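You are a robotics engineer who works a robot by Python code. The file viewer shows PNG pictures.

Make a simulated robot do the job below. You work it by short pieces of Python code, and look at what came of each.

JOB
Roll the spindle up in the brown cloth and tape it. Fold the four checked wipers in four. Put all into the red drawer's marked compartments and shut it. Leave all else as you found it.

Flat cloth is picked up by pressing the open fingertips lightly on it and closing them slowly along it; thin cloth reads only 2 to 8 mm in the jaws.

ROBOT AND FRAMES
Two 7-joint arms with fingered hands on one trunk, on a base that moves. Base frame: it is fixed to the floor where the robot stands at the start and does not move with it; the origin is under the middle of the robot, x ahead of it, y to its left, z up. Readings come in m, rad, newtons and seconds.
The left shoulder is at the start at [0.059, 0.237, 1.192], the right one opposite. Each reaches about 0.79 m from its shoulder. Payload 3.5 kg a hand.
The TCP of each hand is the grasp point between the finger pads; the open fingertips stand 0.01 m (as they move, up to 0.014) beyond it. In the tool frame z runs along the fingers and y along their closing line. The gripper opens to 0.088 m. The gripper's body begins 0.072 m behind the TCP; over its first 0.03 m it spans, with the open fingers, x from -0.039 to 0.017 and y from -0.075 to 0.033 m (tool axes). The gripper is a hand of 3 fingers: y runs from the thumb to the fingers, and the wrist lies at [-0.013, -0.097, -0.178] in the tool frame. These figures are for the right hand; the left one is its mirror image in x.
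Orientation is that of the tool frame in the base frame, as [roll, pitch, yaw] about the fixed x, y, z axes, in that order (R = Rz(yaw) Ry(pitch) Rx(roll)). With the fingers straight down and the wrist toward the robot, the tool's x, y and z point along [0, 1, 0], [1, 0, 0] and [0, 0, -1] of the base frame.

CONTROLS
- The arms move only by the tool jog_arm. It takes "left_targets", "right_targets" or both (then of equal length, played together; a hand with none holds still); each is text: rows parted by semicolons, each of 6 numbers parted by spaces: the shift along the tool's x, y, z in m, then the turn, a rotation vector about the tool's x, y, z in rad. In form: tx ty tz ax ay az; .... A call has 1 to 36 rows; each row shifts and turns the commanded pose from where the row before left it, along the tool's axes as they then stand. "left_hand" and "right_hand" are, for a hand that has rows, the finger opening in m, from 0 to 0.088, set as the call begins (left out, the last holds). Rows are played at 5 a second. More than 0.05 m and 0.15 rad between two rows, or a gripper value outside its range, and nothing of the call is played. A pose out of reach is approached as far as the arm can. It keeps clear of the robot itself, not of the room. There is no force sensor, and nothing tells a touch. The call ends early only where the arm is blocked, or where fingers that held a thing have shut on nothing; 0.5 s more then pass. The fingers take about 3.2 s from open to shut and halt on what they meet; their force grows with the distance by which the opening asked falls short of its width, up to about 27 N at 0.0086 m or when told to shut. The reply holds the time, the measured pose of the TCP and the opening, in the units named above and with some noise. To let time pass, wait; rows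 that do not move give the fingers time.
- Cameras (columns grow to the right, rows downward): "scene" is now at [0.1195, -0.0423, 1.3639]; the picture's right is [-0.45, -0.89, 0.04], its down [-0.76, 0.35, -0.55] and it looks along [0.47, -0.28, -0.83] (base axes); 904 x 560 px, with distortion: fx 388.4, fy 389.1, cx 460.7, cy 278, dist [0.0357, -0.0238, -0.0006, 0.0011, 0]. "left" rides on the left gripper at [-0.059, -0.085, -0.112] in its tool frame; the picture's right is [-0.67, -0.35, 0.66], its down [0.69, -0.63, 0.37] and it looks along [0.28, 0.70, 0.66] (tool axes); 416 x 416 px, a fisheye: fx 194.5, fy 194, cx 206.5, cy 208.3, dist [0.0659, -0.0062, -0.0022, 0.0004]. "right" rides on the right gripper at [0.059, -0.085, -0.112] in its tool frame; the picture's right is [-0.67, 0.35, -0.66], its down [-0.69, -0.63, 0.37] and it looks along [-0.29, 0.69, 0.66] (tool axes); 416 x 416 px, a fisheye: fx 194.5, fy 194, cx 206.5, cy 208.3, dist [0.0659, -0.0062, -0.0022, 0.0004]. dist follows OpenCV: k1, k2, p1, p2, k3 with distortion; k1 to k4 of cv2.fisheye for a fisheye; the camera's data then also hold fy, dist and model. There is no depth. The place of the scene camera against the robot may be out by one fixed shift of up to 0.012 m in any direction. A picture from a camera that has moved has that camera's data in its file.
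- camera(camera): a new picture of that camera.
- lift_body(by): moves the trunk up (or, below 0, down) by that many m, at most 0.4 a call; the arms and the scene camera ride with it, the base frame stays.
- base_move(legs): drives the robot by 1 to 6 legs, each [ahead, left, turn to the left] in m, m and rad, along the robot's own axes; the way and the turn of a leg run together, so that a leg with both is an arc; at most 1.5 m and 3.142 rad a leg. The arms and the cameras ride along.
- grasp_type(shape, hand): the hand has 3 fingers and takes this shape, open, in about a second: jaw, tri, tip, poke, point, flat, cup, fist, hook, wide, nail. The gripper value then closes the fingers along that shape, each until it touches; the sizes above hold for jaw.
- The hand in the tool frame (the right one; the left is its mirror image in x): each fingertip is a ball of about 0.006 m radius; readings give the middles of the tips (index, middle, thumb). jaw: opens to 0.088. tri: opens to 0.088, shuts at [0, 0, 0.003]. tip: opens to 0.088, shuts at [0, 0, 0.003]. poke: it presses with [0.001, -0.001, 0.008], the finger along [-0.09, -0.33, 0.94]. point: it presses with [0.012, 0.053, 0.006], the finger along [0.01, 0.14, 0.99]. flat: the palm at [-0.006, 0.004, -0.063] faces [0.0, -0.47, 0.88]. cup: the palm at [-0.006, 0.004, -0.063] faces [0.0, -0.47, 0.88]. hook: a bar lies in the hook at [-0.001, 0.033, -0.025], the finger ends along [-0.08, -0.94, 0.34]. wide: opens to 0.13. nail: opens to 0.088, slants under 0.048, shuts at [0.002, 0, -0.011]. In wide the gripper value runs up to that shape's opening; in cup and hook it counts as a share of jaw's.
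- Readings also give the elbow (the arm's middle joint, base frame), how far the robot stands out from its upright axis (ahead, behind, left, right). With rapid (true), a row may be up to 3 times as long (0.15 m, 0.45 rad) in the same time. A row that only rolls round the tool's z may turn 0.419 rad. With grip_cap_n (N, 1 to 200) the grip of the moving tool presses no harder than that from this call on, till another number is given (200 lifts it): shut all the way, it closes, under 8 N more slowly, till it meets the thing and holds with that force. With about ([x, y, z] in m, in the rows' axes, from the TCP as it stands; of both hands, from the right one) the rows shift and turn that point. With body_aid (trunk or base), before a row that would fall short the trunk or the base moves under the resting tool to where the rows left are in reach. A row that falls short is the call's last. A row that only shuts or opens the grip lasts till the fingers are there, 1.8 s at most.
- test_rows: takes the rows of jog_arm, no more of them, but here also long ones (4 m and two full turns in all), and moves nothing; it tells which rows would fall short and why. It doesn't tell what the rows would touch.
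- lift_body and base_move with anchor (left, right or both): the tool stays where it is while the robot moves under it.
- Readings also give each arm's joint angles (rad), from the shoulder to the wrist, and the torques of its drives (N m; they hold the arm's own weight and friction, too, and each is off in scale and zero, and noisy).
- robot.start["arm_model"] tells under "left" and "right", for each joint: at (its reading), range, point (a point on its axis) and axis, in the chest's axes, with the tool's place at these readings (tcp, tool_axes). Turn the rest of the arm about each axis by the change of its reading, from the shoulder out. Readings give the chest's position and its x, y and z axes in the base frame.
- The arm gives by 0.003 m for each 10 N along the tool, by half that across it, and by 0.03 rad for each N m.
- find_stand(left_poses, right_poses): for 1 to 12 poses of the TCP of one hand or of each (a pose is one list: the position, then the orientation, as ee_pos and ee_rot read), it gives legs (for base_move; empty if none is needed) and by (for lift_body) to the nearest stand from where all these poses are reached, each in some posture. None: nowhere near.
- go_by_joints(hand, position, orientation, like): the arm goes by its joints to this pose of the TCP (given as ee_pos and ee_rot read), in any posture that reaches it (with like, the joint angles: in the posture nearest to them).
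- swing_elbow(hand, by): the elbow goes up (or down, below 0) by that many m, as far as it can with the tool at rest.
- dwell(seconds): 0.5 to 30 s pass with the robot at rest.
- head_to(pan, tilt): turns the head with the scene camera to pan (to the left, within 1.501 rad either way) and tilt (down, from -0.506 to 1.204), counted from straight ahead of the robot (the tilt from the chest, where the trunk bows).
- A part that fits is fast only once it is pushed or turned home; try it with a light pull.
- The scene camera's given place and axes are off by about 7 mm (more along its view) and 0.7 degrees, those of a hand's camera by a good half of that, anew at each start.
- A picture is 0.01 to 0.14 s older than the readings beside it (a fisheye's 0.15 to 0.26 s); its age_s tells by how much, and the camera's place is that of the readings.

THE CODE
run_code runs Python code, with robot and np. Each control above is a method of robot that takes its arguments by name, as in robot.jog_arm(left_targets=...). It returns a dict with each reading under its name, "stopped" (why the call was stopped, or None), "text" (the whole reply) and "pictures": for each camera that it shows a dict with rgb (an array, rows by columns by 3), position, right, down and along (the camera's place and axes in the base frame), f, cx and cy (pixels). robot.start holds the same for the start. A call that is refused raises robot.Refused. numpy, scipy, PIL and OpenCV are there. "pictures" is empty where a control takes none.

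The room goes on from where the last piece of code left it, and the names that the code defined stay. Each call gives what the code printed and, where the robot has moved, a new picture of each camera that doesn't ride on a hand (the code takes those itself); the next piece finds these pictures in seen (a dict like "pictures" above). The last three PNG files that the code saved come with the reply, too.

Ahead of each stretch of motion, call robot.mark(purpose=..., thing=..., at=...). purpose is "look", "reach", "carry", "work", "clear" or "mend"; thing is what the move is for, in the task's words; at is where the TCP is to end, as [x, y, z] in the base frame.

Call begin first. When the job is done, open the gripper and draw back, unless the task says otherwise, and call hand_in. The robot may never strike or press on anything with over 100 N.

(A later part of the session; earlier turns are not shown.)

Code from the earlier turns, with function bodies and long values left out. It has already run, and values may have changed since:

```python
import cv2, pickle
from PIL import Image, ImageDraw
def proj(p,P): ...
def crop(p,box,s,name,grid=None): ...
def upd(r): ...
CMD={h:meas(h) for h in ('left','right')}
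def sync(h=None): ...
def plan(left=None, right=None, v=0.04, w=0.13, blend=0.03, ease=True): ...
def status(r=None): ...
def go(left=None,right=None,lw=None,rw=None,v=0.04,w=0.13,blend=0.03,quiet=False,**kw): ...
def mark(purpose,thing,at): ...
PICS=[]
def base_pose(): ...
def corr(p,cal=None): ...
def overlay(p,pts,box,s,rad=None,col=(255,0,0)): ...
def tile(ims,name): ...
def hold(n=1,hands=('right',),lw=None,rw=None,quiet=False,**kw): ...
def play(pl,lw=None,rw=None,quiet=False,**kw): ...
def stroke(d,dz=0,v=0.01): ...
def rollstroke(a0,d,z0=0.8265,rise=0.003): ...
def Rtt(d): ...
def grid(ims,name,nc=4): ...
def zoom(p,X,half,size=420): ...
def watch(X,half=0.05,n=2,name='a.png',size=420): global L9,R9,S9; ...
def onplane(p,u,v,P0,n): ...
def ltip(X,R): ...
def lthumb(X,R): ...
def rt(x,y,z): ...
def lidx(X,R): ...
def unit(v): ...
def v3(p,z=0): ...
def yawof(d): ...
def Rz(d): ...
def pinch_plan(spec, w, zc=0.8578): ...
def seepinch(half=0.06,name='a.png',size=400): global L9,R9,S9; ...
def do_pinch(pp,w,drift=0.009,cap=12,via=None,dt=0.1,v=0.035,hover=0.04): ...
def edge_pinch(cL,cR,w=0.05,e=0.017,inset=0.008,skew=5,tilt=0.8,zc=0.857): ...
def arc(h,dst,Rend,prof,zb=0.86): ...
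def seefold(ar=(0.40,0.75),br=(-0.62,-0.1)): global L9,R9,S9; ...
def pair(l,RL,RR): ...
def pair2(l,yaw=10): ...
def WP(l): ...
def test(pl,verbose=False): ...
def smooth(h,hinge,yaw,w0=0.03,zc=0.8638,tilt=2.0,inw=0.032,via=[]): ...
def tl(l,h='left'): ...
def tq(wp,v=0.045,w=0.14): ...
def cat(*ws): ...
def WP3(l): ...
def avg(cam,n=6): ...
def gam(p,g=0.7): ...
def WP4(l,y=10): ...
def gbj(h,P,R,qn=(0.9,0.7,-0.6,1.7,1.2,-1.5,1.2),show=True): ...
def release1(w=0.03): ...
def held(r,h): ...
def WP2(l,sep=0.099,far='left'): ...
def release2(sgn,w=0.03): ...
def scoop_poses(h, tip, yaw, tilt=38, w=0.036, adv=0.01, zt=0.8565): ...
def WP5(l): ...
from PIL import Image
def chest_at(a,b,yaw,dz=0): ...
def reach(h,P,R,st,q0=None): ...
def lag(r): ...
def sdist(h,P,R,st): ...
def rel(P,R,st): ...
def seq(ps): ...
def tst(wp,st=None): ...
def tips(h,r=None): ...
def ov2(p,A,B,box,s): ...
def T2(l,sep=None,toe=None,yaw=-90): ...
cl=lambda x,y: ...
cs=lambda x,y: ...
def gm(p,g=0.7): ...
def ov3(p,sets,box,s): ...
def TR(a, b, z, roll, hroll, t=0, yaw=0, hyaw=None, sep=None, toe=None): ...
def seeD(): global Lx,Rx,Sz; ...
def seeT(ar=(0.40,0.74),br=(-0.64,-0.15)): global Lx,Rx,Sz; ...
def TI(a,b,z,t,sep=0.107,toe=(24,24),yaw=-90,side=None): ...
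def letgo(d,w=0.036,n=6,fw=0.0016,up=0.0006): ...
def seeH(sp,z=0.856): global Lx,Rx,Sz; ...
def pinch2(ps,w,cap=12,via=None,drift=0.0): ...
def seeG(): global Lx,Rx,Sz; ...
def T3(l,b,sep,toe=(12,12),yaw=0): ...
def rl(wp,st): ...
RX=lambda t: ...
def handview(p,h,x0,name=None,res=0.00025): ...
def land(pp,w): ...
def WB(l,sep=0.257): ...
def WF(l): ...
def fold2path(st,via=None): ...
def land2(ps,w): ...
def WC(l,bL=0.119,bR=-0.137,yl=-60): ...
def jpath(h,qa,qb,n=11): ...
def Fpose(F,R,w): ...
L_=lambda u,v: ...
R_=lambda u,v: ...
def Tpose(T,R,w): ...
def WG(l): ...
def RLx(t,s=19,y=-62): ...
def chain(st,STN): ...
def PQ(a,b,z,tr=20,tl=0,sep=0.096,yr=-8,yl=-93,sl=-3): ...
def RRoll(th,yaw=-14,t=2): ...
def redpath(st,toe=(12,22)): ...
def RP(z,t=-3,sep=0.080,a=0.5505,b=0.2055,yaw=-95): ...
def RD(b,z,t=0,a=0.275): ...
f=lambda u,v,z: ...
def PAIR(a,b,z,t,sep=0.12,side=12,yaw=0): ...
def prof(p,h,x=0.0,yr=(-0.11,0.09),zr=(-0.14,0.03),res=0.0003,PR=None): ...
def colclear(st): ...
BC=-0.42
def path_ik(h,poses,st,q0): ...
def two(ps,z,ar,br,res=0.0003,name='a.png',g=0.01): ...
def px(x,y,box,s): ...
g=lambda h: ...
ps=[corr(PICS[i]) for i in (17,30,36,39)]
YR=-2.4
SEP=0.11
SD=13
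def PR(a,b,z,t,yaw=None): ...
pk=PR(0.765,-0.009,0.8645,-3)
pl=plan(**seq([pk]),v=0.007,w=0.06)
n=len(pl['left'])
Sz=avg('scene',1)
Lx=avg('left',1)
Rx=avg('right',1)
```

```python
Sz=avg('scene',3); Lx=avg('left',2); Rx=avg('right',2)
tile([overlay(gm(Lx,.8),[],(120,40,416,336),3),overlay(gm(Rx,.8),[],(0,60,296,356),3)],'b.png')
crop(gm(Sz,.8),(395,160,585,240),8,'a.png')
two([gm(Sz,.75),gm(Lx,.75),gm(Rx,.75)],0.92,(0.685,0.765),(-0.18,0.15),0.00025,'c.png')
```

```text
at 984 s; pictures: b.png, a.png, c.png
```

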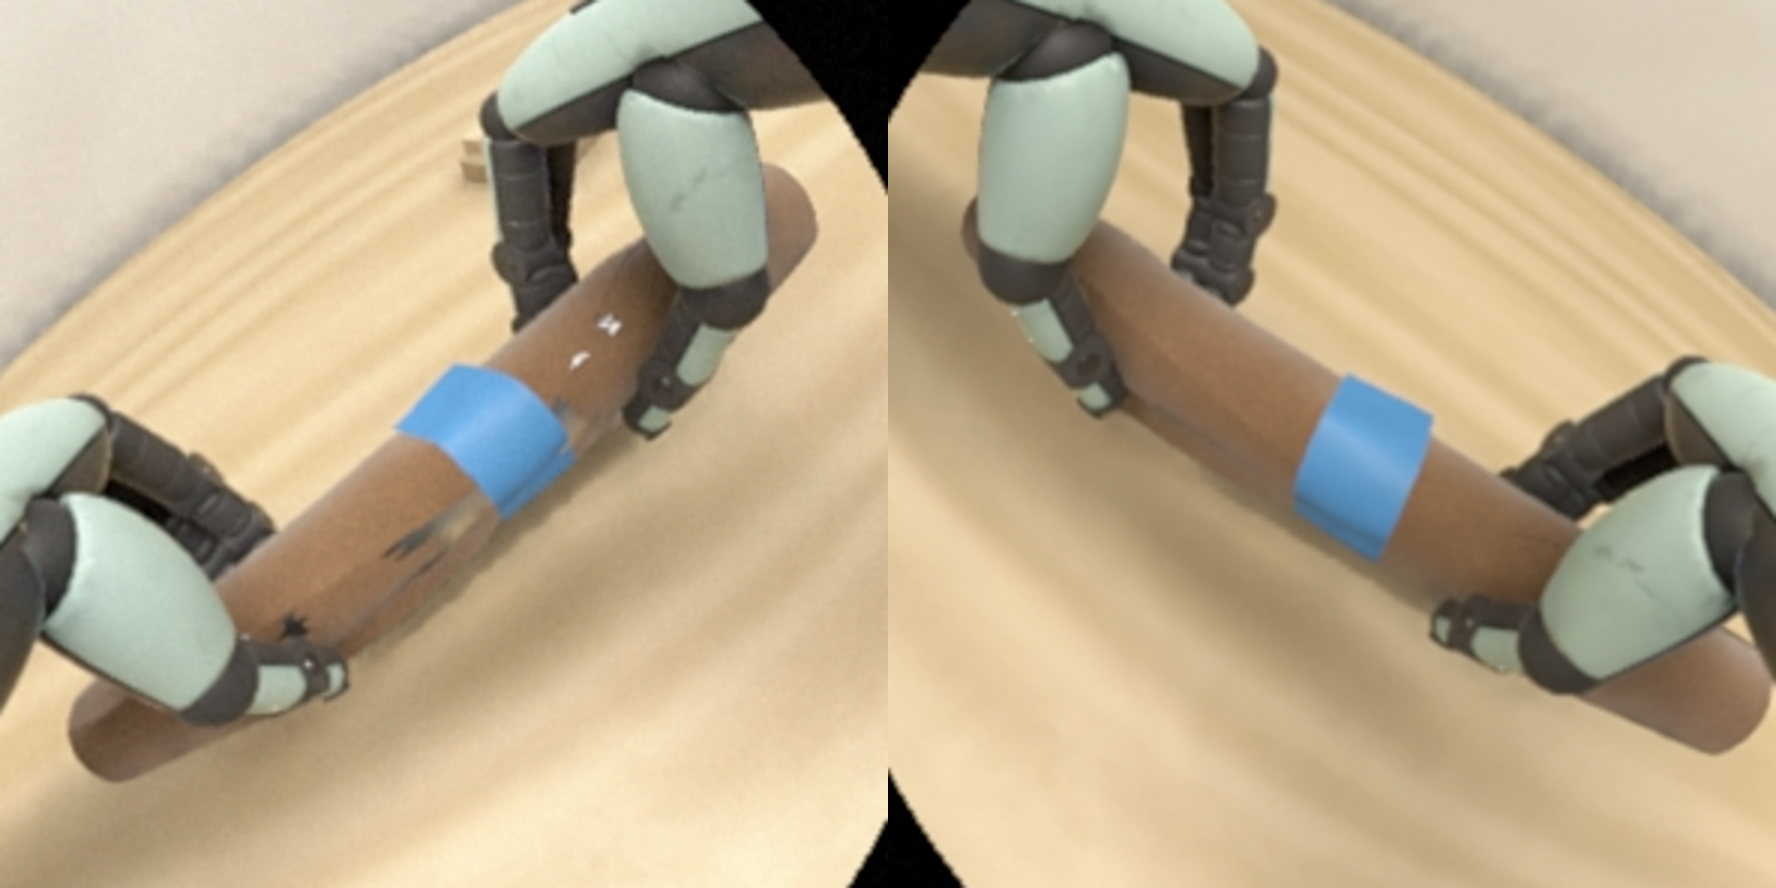

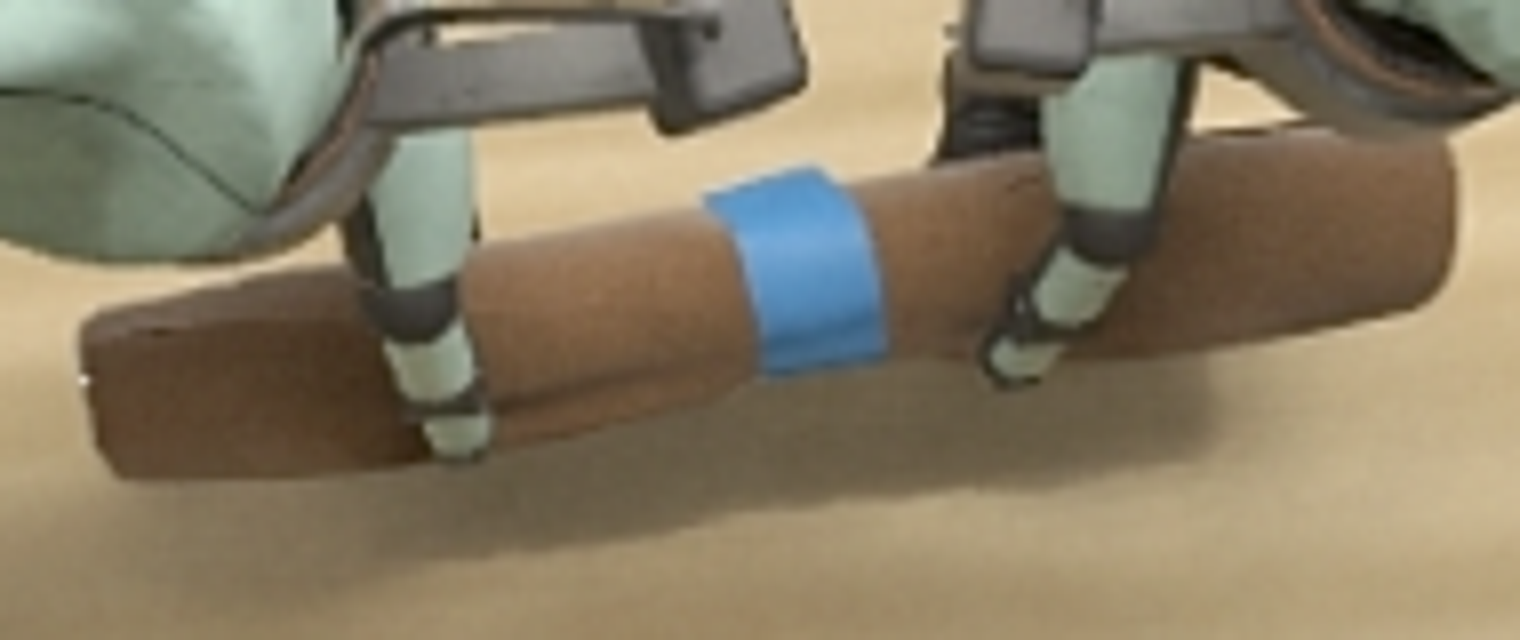

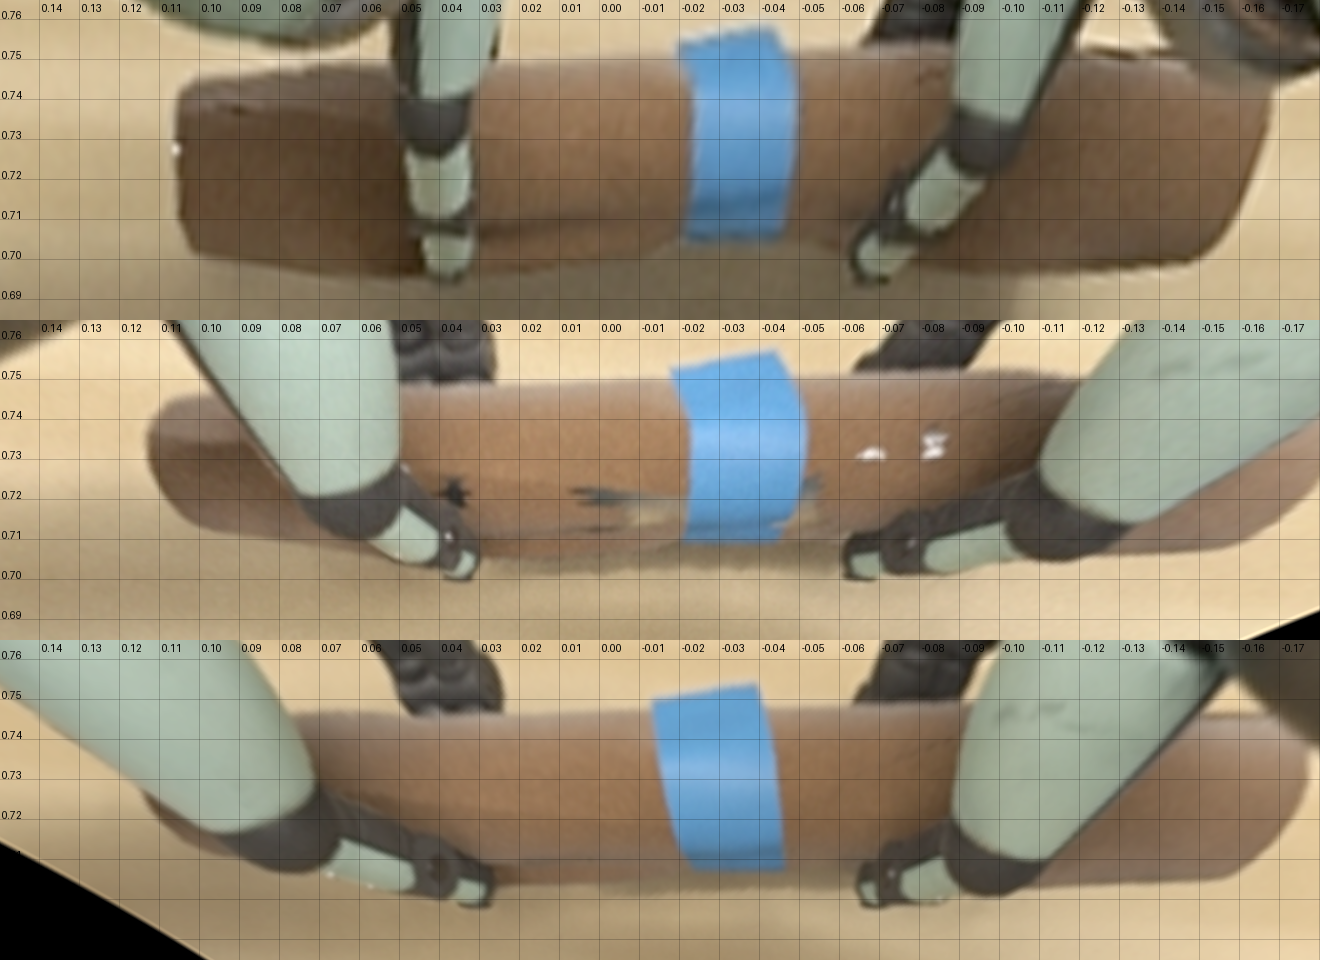

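```python
for i in range(0,30): 
    p=PICS[i]; s=p.get('state'); print(i,p['cam'],s['time_s'] if s else None,end=' | ')
ps=[corr(PICS[i]) for i in (15,16,18,19,24,25)]
two(ps,0.864,(0.52,0.61),(-0.17,0.17),0.0003,'a.png',0.02)
```

```text
0 scene 0.0 | 1 scene 0.0 | 2 left 0.0 | 3 right 0.0 | 4 scene 8.3 | 5 left 8.3 | 6 right 8.3 | 7 scene 11.7 | 8 left 11.7 | 9 right 11.7 | 10 right 15.1 | 11 right 19.7 | 12 scene 26.3 | 13 right 26.3 | 14 left 26.3 | 15 right 29.5 | 16 left 29.5 | 17 scene 32.8 | 18 right 32.8 | 19 left 32.8 | 20 scene 37.1 | 21 right 37.1 | 22 left 37.1 | 23 scene 42.0 | 24 right 42.0 | 25 left 42.0 | 26 left 46.3 | 27 scene 51.2 | 28 right 51.2 | 29 left 51.2 |
at 984 s; pictures: a.png
```

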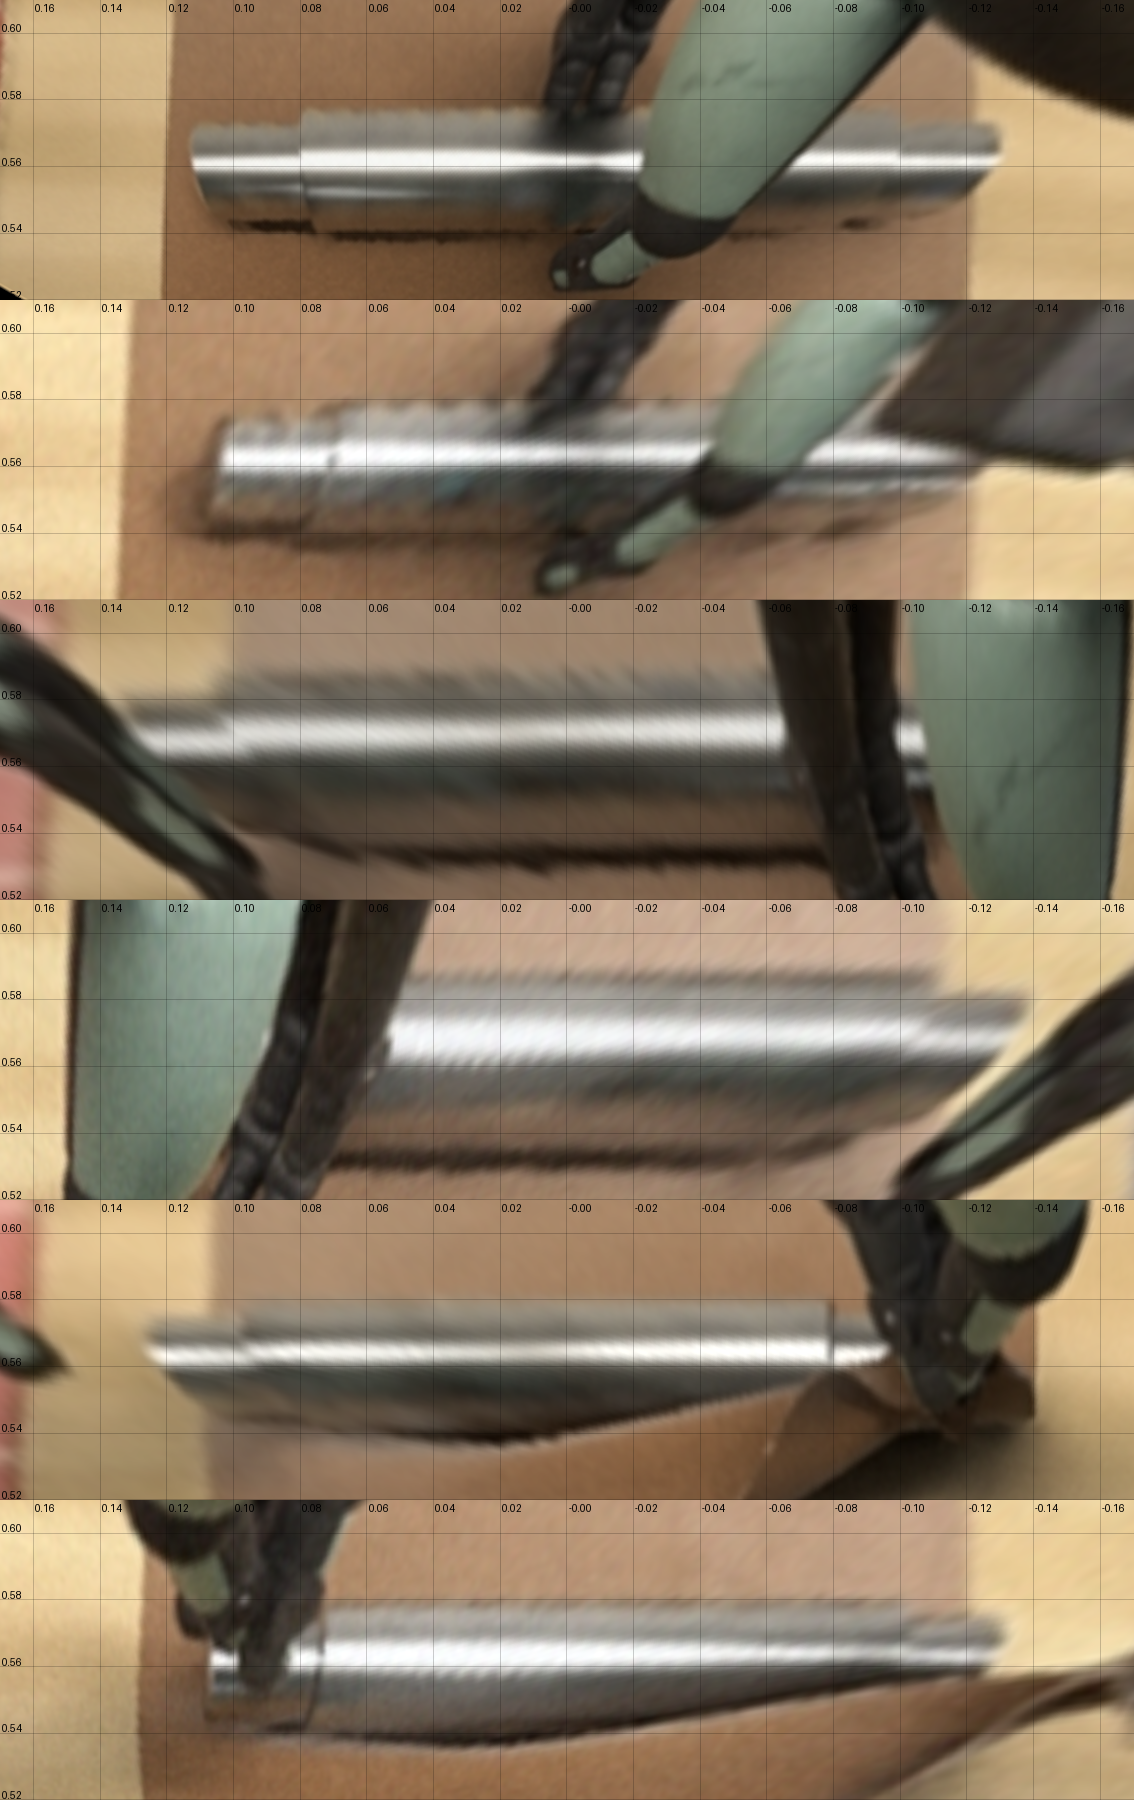

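```python
a0,b0,y0=base_pose(); S2=(-0.23,-0.2,np.degrees(y0)); BC=-0.425
off=np.array([a0-S2[0],b0-S2[1]])
car=PR(0.094+off[0],BC+off[1],0.915,-16,-0.9)
wp=seq([car]); print(tq(cat(wp,seq([PR(0.094+off[0],BC+off[1],0.72,-16,-0.9)]))))
mark('carry','spindle rolled in the brown cloth',(0.094,BC-0.055,0.72))
go(**wp,v=0.035)
print(g('left'),g('right'))
def legs_to(pts):
    a,b,y=base_pose(); L=[]
    for (pa,pb) in pts:
        d=np.array([pa-a,pb-b]); L.append([float(d[0]*np.cos(y)+d[1]*np.sin(y)),float(-d[0]*np.sin(y)+d[1]*np.cos(y)),0.0]); a,b=pa,pb
    return L
if min(g('left'),g('right'))>0.02 and max(g('left'),g('right'))<0.038:
    r=upd(robot.base_move(legs=legs_to([(-0.18,-0.01),S2[:2]]))); sync(); status()
    print(g('left'),g('right'))
Sz=avg('scene',2); Lx=avg('left',2); Rx=avg('right',2)
tile([overlay(gm(Lx,.8),[],(0,0,416,416),2),overlay(gm(Rx,.8),[],(0,0,416,416),2)],'b.png')
```

```text
(11, 'OK')
left [ 0.49  -0.049  0.915] dP [-3.  -1.1  0.3] dR 0.009 w 0.0151 elb [0.542 0.225 1.265] q [1.951, 0.271, -1.799, 1.909, 1.518, -1.264, 2.815]
right [ 0.49  -0.159  0.914] dP [-1.3 -0.9 -0.6] dR 0.002 w 0.0095 elb [ 0.269 -0.415  1.205] q [1.112, 1.497, -1.319, 2.36, 1.365, -1.054, 1.524]
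base [0.169 0.122] -9.3 chest [0.173 0.116 1.183] t 985.9 stopped None
0.03542160357747797 0.02925662318176866
left [ 0.088 -0.372  0.915] dP [0. 0. 0.] dR 0.000 w 0.0151 elb [ 0.14  -0.096  1.265] q [1.95, 0.274, -1.798, 1.908, 1.522, -1.26, 2.81]
right [ 0.088 -0.482  0.914] dP [0. 0. 0.] dR 0.000 w 0.0095 elb [-0.134 -0.738  1.205] q [1.112, 1.497, -1.319, 2.36, 1.367, -1.056, 1.524]
base [-0.236 -0.202] -9.4 chest [-0.229 -0.208  1.183] t 990.2 stopped None
0.035421603577477964 0.028896020487257406
at 990 s; pictures: scene, b.png
```

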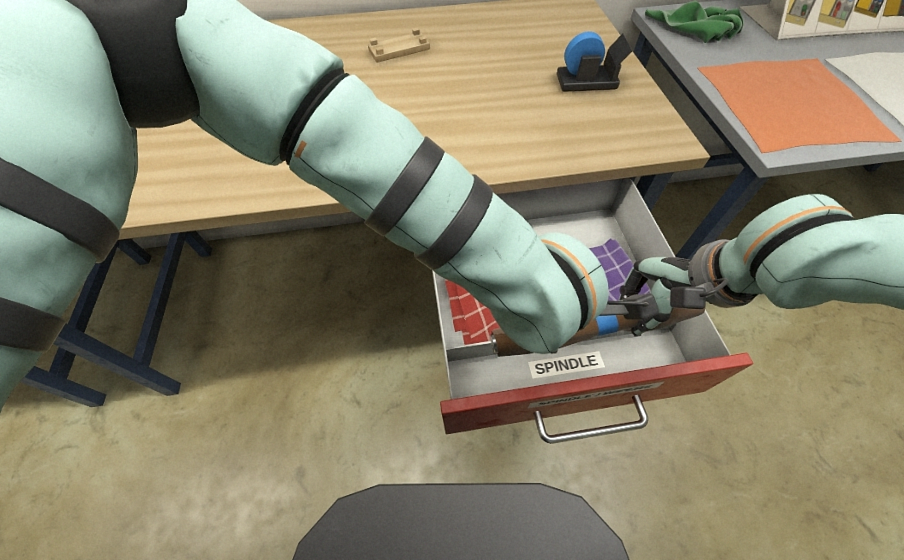

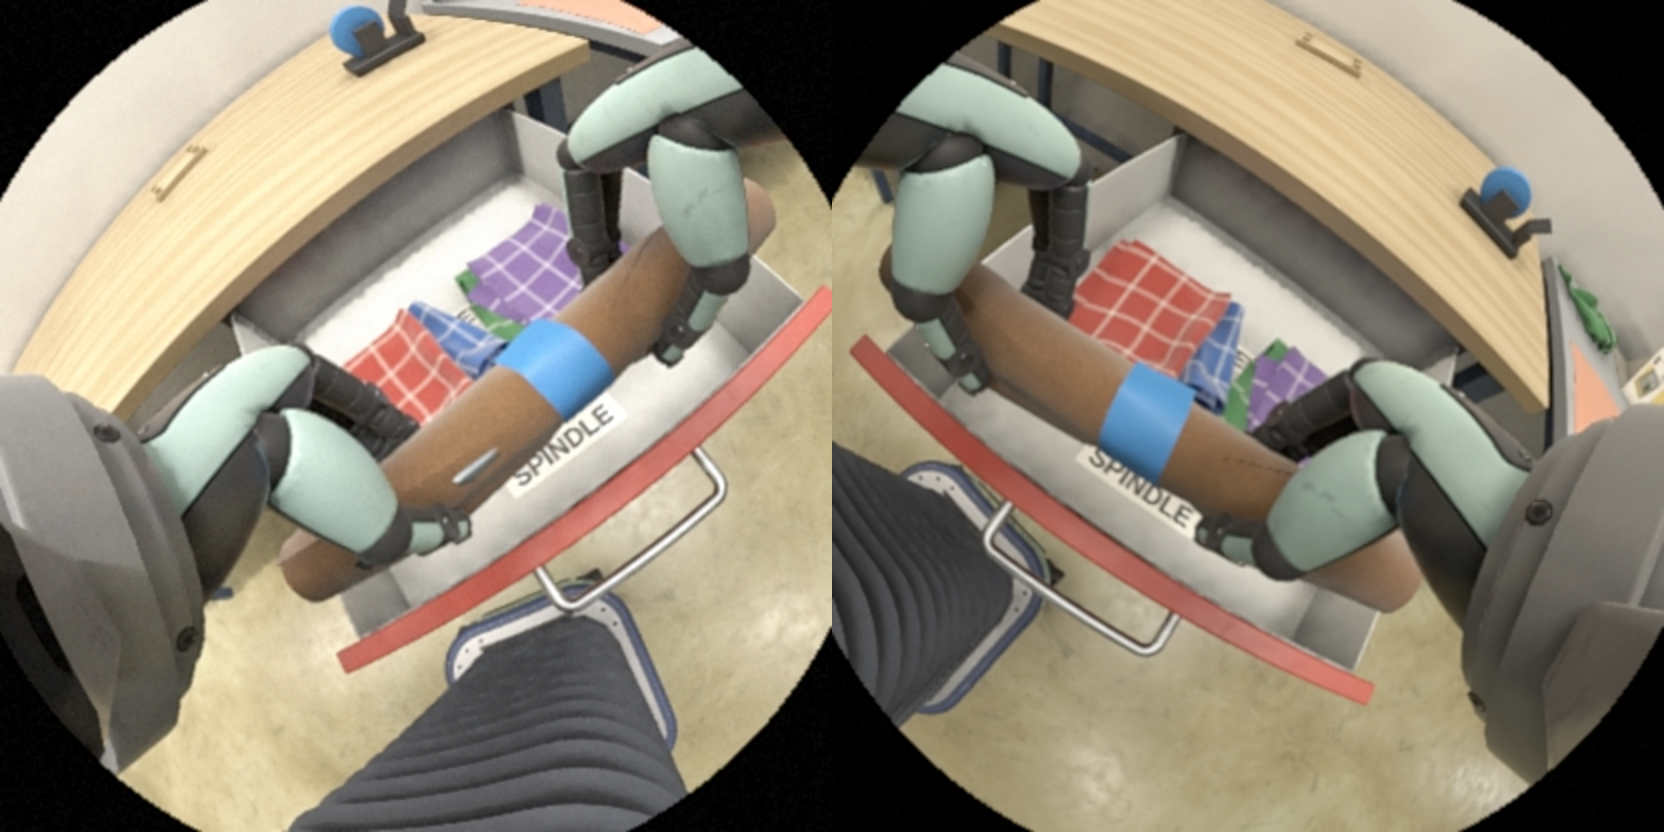

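```python
Sz=avg('scene',3)
crop(gm(Sz,.7),(470,315,550,375),14,'a.png')
two([gm(Sz,.8),gm(Lx,.8),gm(Rx,.8)],0.82,(0.0,0.10),(-0.70,-0.20),0.0004,'b.png',0.01)
two([gm(Sz,.8),gm(Lx,.8),gm(Rx,.8)],0.755,(0.06,0.20),(-0.70,-0.20),0.0004,'c.png',0.01)
print(Sz['position'],Lx['position'],Rx['position'])
```

```text
[-0.095 -0.232  1.361] [ 0.039 -0.401  1.062] [ 0.042 -0.445  1.062]
at 990 s; pictures: a.png, b.png, c.png
```

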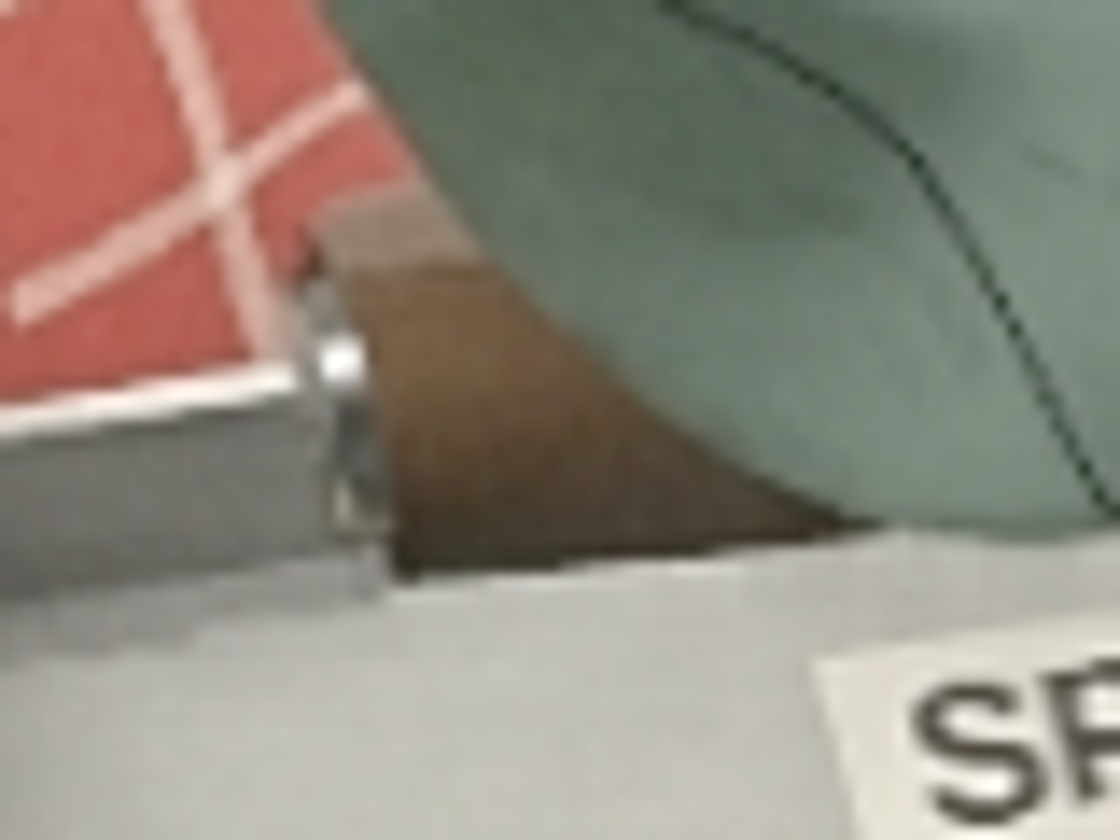

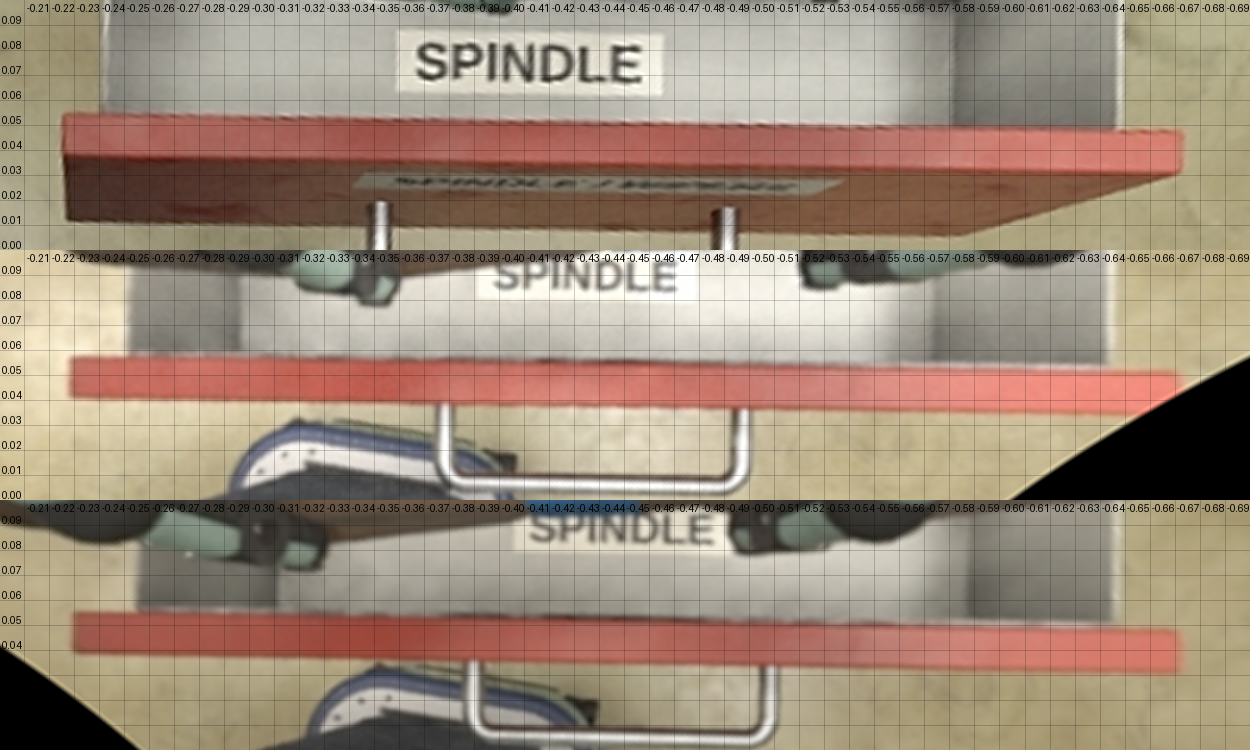

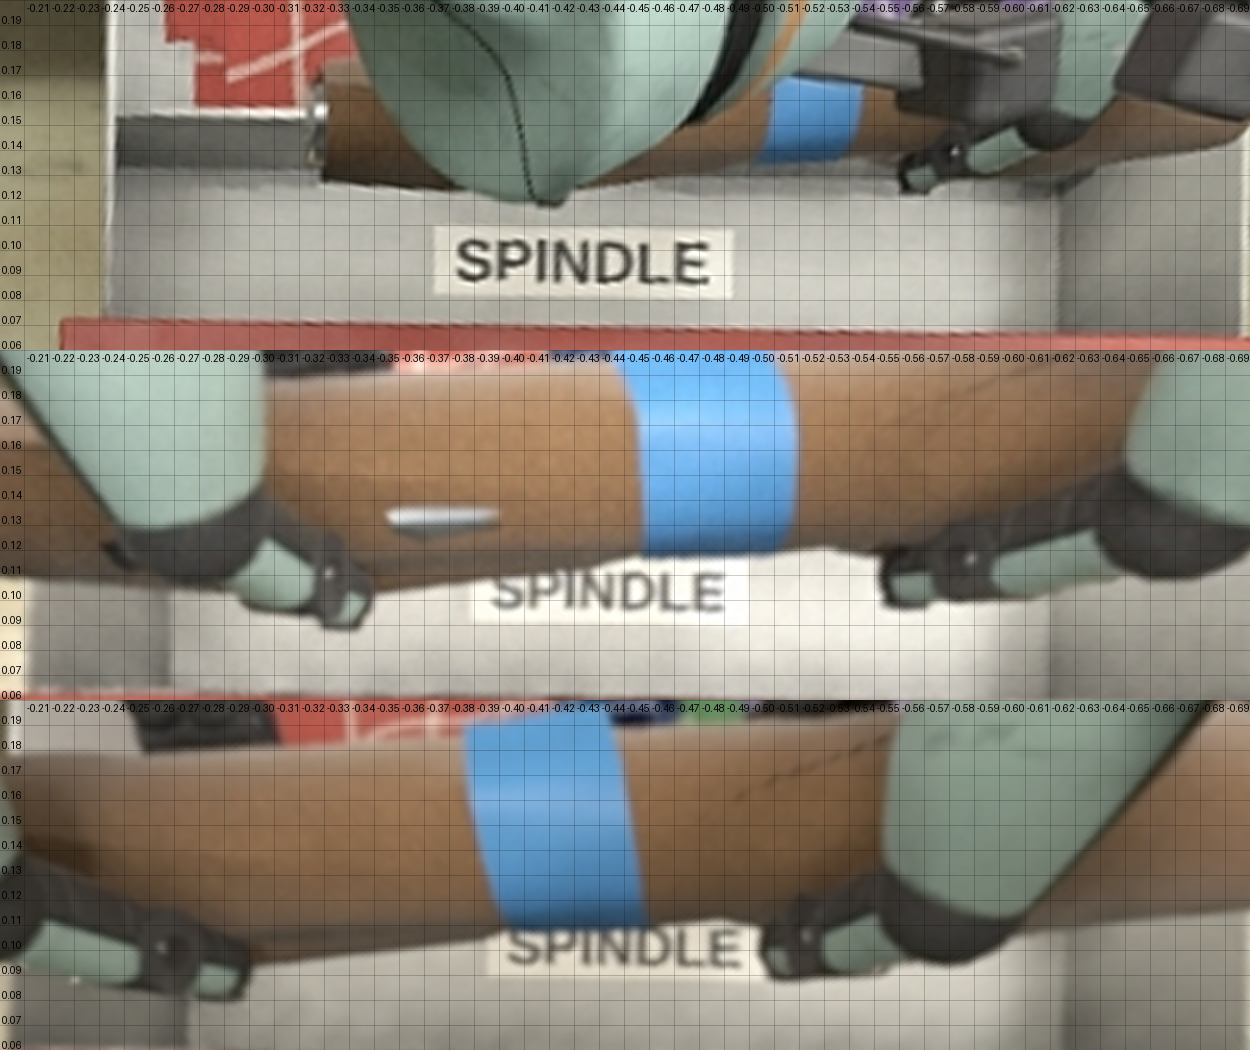

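```python
E=np.array([0.79,0.128,0.866]); cand=[]
for i,p in enumerate(PICS):
    s=p.get('state')
    if not s or not (165<s['time_s']<936): continue
    d=p['position']-E; n=np.linalg.norm(d)
    if d[1]/n>0.25:
        uv=proj(corr(p),E)[0]; H,W=p['rgb'].shape[:2]
        if 15<uv[0]<W-15 and 15<uv[1]<H-15 and (p['cam']=='scene' or np.hypot(uv[0]-206,uv[1]-208)<215): cand.append((d[1]/n/n*p['f'],i,p['cam'],s['time_s']))
cand.sort(reverse=True); sel=[];seen_=set()
for c in cand:
    if (c[2],c[3]) not in seen_: sel.append(c); seen_.add((c[2],c[3]))
sel=sel[:15]; I=Image.new('RGB',(1700,1020))
for k,(sc,i,c,t) in enumerate(sel):
    p=corr(PICS[i]); u,v=proj(p,E)[0]; hw=0.045/np.linalg.norm(p['position']-E)*p['f']
    im=Image.fromarray(gm(p,.75)['rgb']).crop((int(u-hw),int(v-hw),int(u+hw),int(v+hw))).resize((340,340),Image.BICUBIC)
    ImageDraw.Draw(im).text((3,3),'%d %s %.0f'%(i,c,t),fill=(255,0,0)); I.paste(im,(k%5*340,k//5*340))
I.save('a.png')
```

```text
at 990 s; pictures: a.png
```

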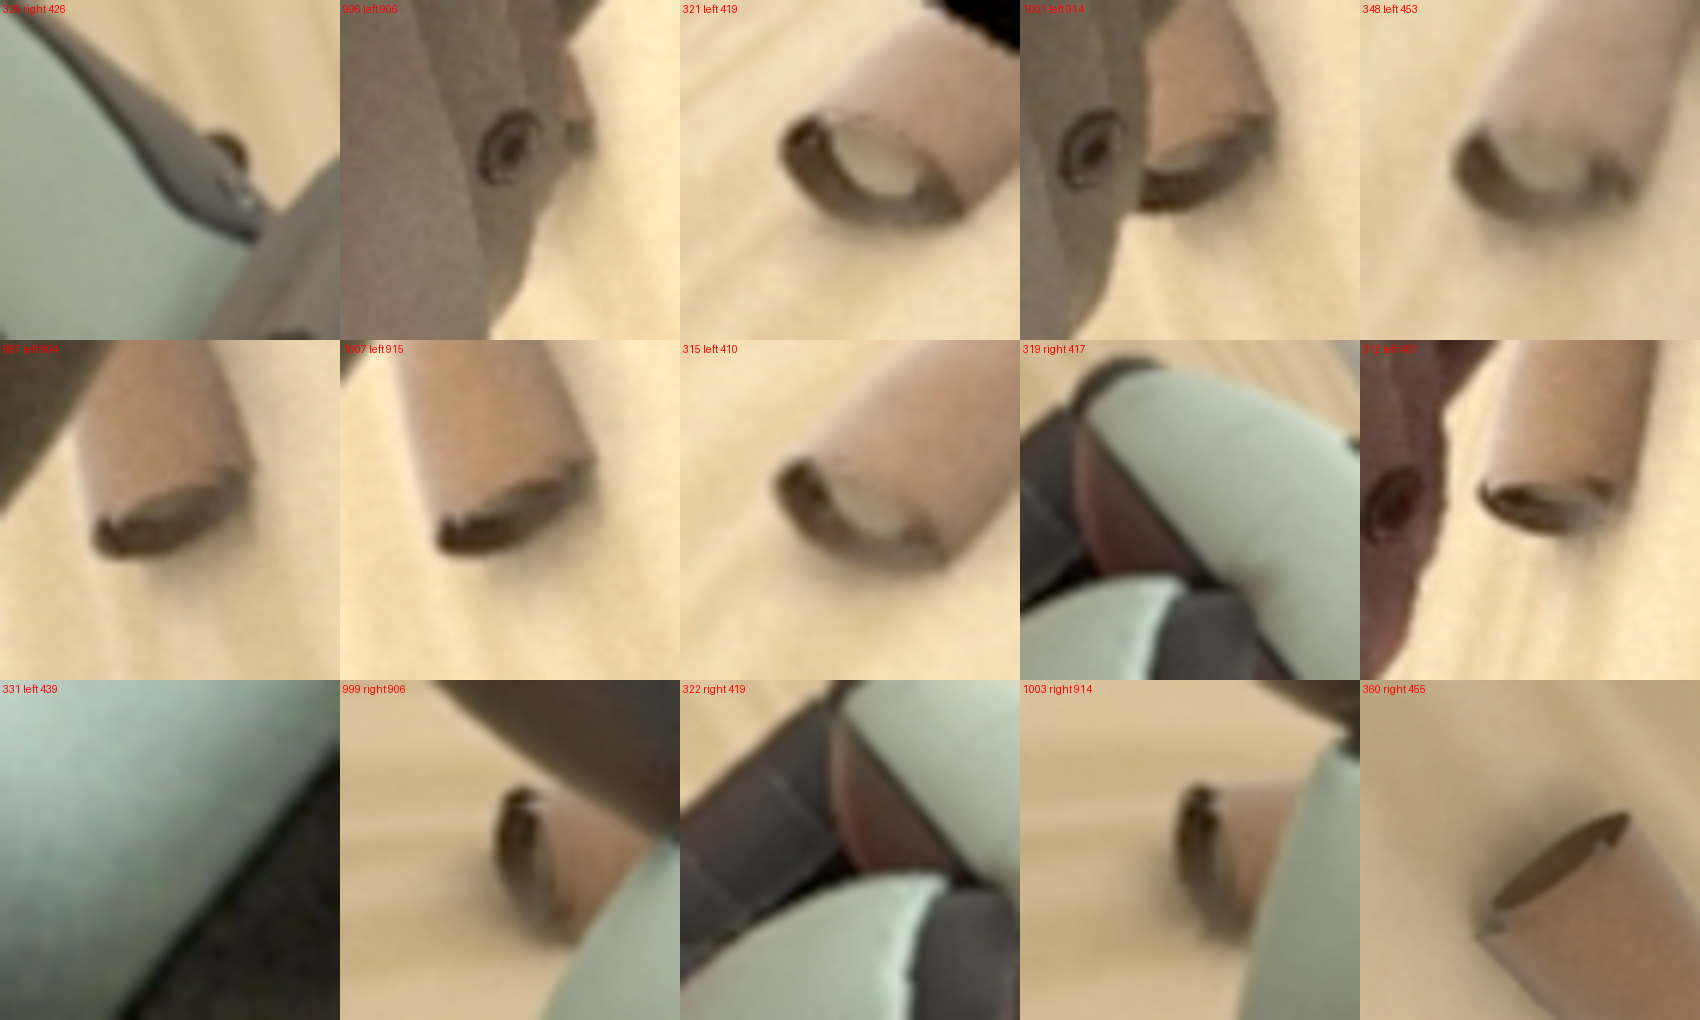

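```python
mark('carry','spindle rolled in the brown cloth',(0.096,BC-0.055,0.72))
wp=seq([PR(0.0965,BC,0.83,-16,-0.9),PR(0.0965,BC,0.746,-16,-0.9)]); print(tq(wp))
go(**wp,v=[0.035,0.022],blend=0.02)
print(tips('left'),tips('right'),g('left'),g('right'))
Sz=avg('scene',2); Lx=avg('left',2); Rx=avg('right',2)
tile([overlay(gm(Lx,.8),[],(0,0,416,416),2.1),overlay(gm(Rx,.8),[],(0,0,416,416),2.1)],'b.png')
crop(gm(Sz,.8),(430,230,770,440),4.5,'a.png')
```

```text
(5, 'OK')
left [ 0.098 -0.369  0.746] dP [ 0.1  0.5 -0.1] dR 0.005 w 0.0151 elb [ 0.127 -0.071  1.071] q [1.332, 0.155, -1.78, 1.566, 1.072, -1.353, 2.66]
right [ 0.096 -0.48   0.746] dP [ 0.1  0.2 -0.2] dR 0.002 w 0.0095 elb [-0.112 -0.715  1.091] q [0.794, 1.171, -1.393, 1.984, 0.89, -0.85, 1.508]
base [-0.236 -0.202] -9.4 chest [-0.229 -0.206  1.183] t 992.9 stopped None
[array([ 0.11 , -0.374,  0.738]), array([ 0.108, -0.361,  0.736]), array([ 0.077, -0.369,  0.749])] [array([ 0.106, -0.473,  0.74 ]), array([ 0.099, -0.487,  0.741]), array([ 0.079, -0.478,  0.749])] 0.0350683618094715 0.02889602048725741
at 993 s; pictures: scene, b.png, a.png
```

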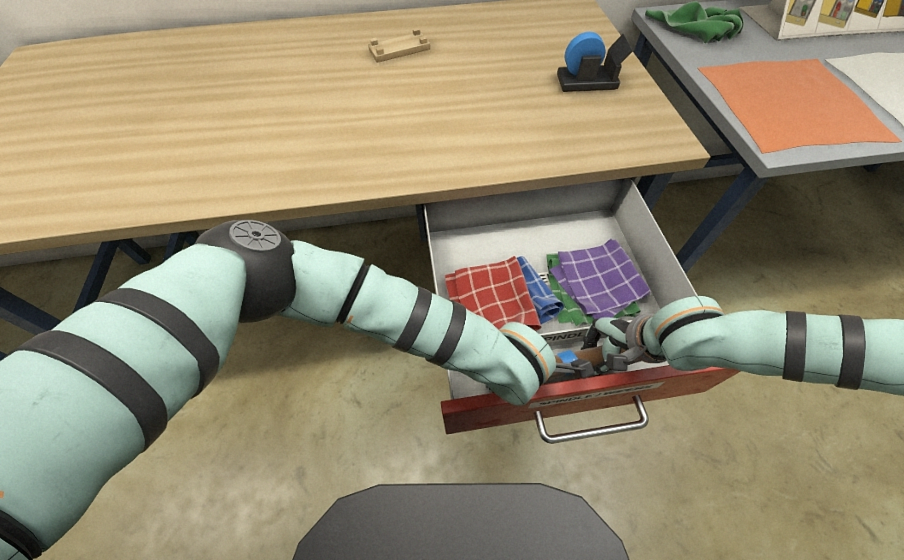

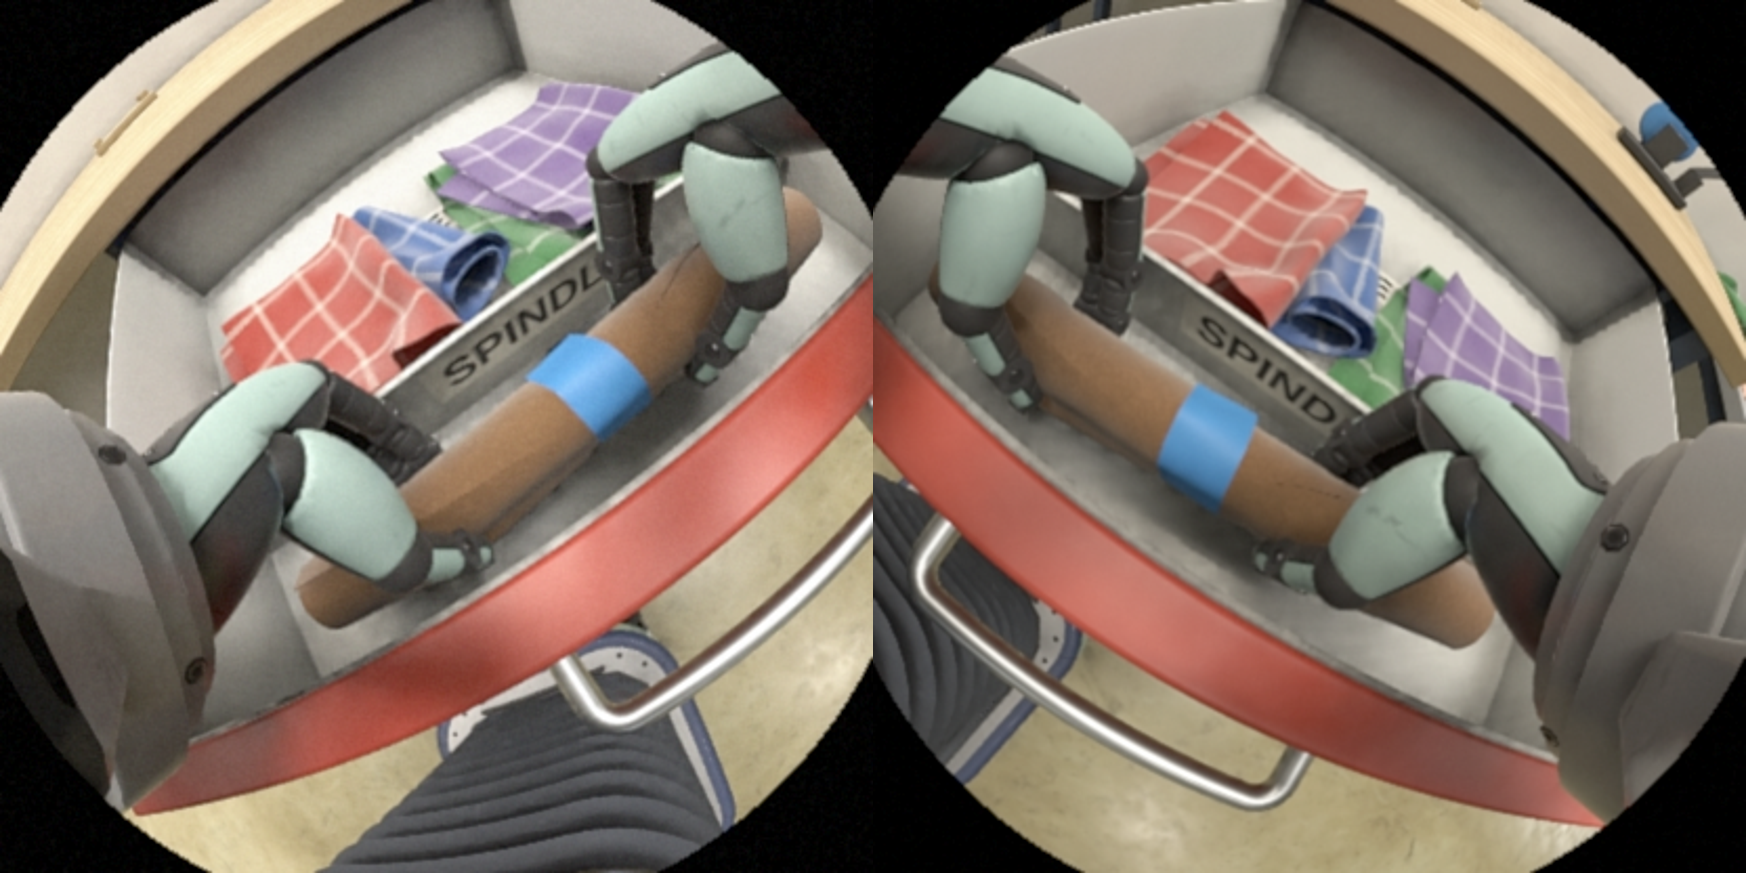

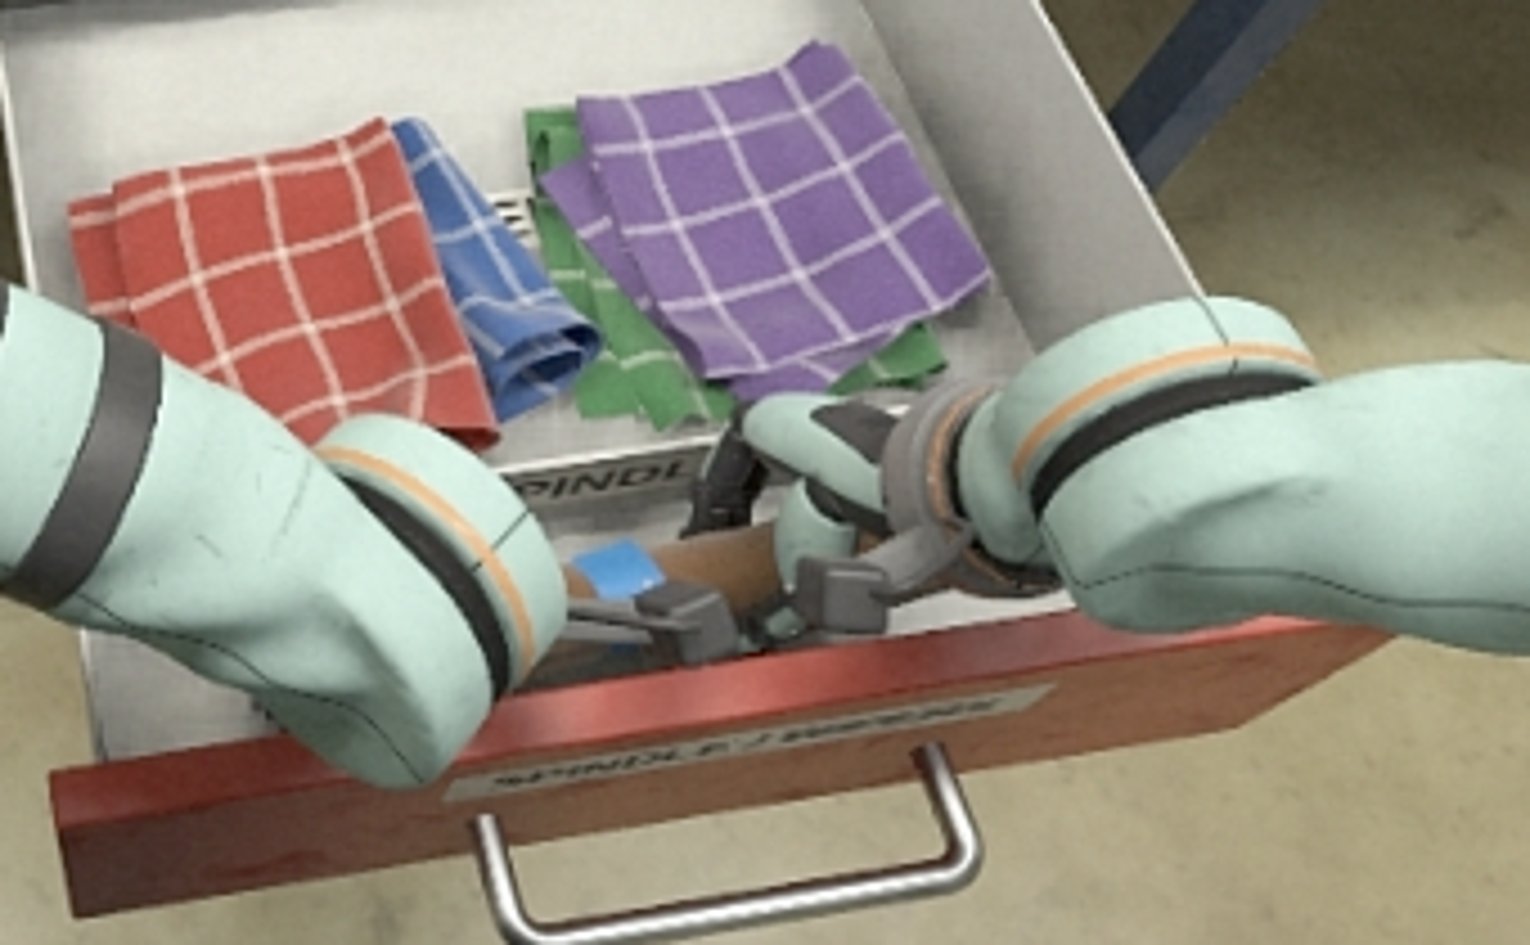

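```python
two([gm(Lx,.8),gm(Rx,.8)],0.755,(0.06,0.20),(-0.60,-0.26),0.0003,'c.png',0.01)
def profB(p,b,ar=(0.0,0.20),zr=(0.69,0.88),res=0.0003):
    As=np.arange(ar[0],ar[1],res); Zs=np.arange(zr[1],zr[0],-res); Z,A=np.meshgrid(Zs,As,indexing='ij')
    uv=proj(p,np.stack([A.ravel(),np.full(A.size,b),Z.ravel()],1)).reshape(A.shape+(2,)).astype(np.float32)
    I=Image.fromarray(cv2.remap(p['rgb'],uv[...,0],uv[...,1],cv2.INTER_CUBIC)); d=ImageDraw.Draw(I,'RGBA')
    for a in np.arange(ar[0],ar[1],.01): c=(a-ar[0])/res; d.line([(c,0),(c,I.height)],fill=(255,0,0,60)); d.text((c+1,1),'%d'%round(a*100),fill=(255,0,0,255))
    for z in np.arange(zr[0],zr[1],.01): c=(zr[1]-z)/res; d.line([(0,c),(I.width,c)],fill=(255,0,0,60)); d.text((1,c),'%d'%round(z*100),fill=(255,0,0,255))
    return I
tile([profB(gm(Lx,.8),-0.485),profB(gm(Rx,.8),-0.365)],'a.png')
```

```text
at 993 s; pictures: c.png, a.png
```

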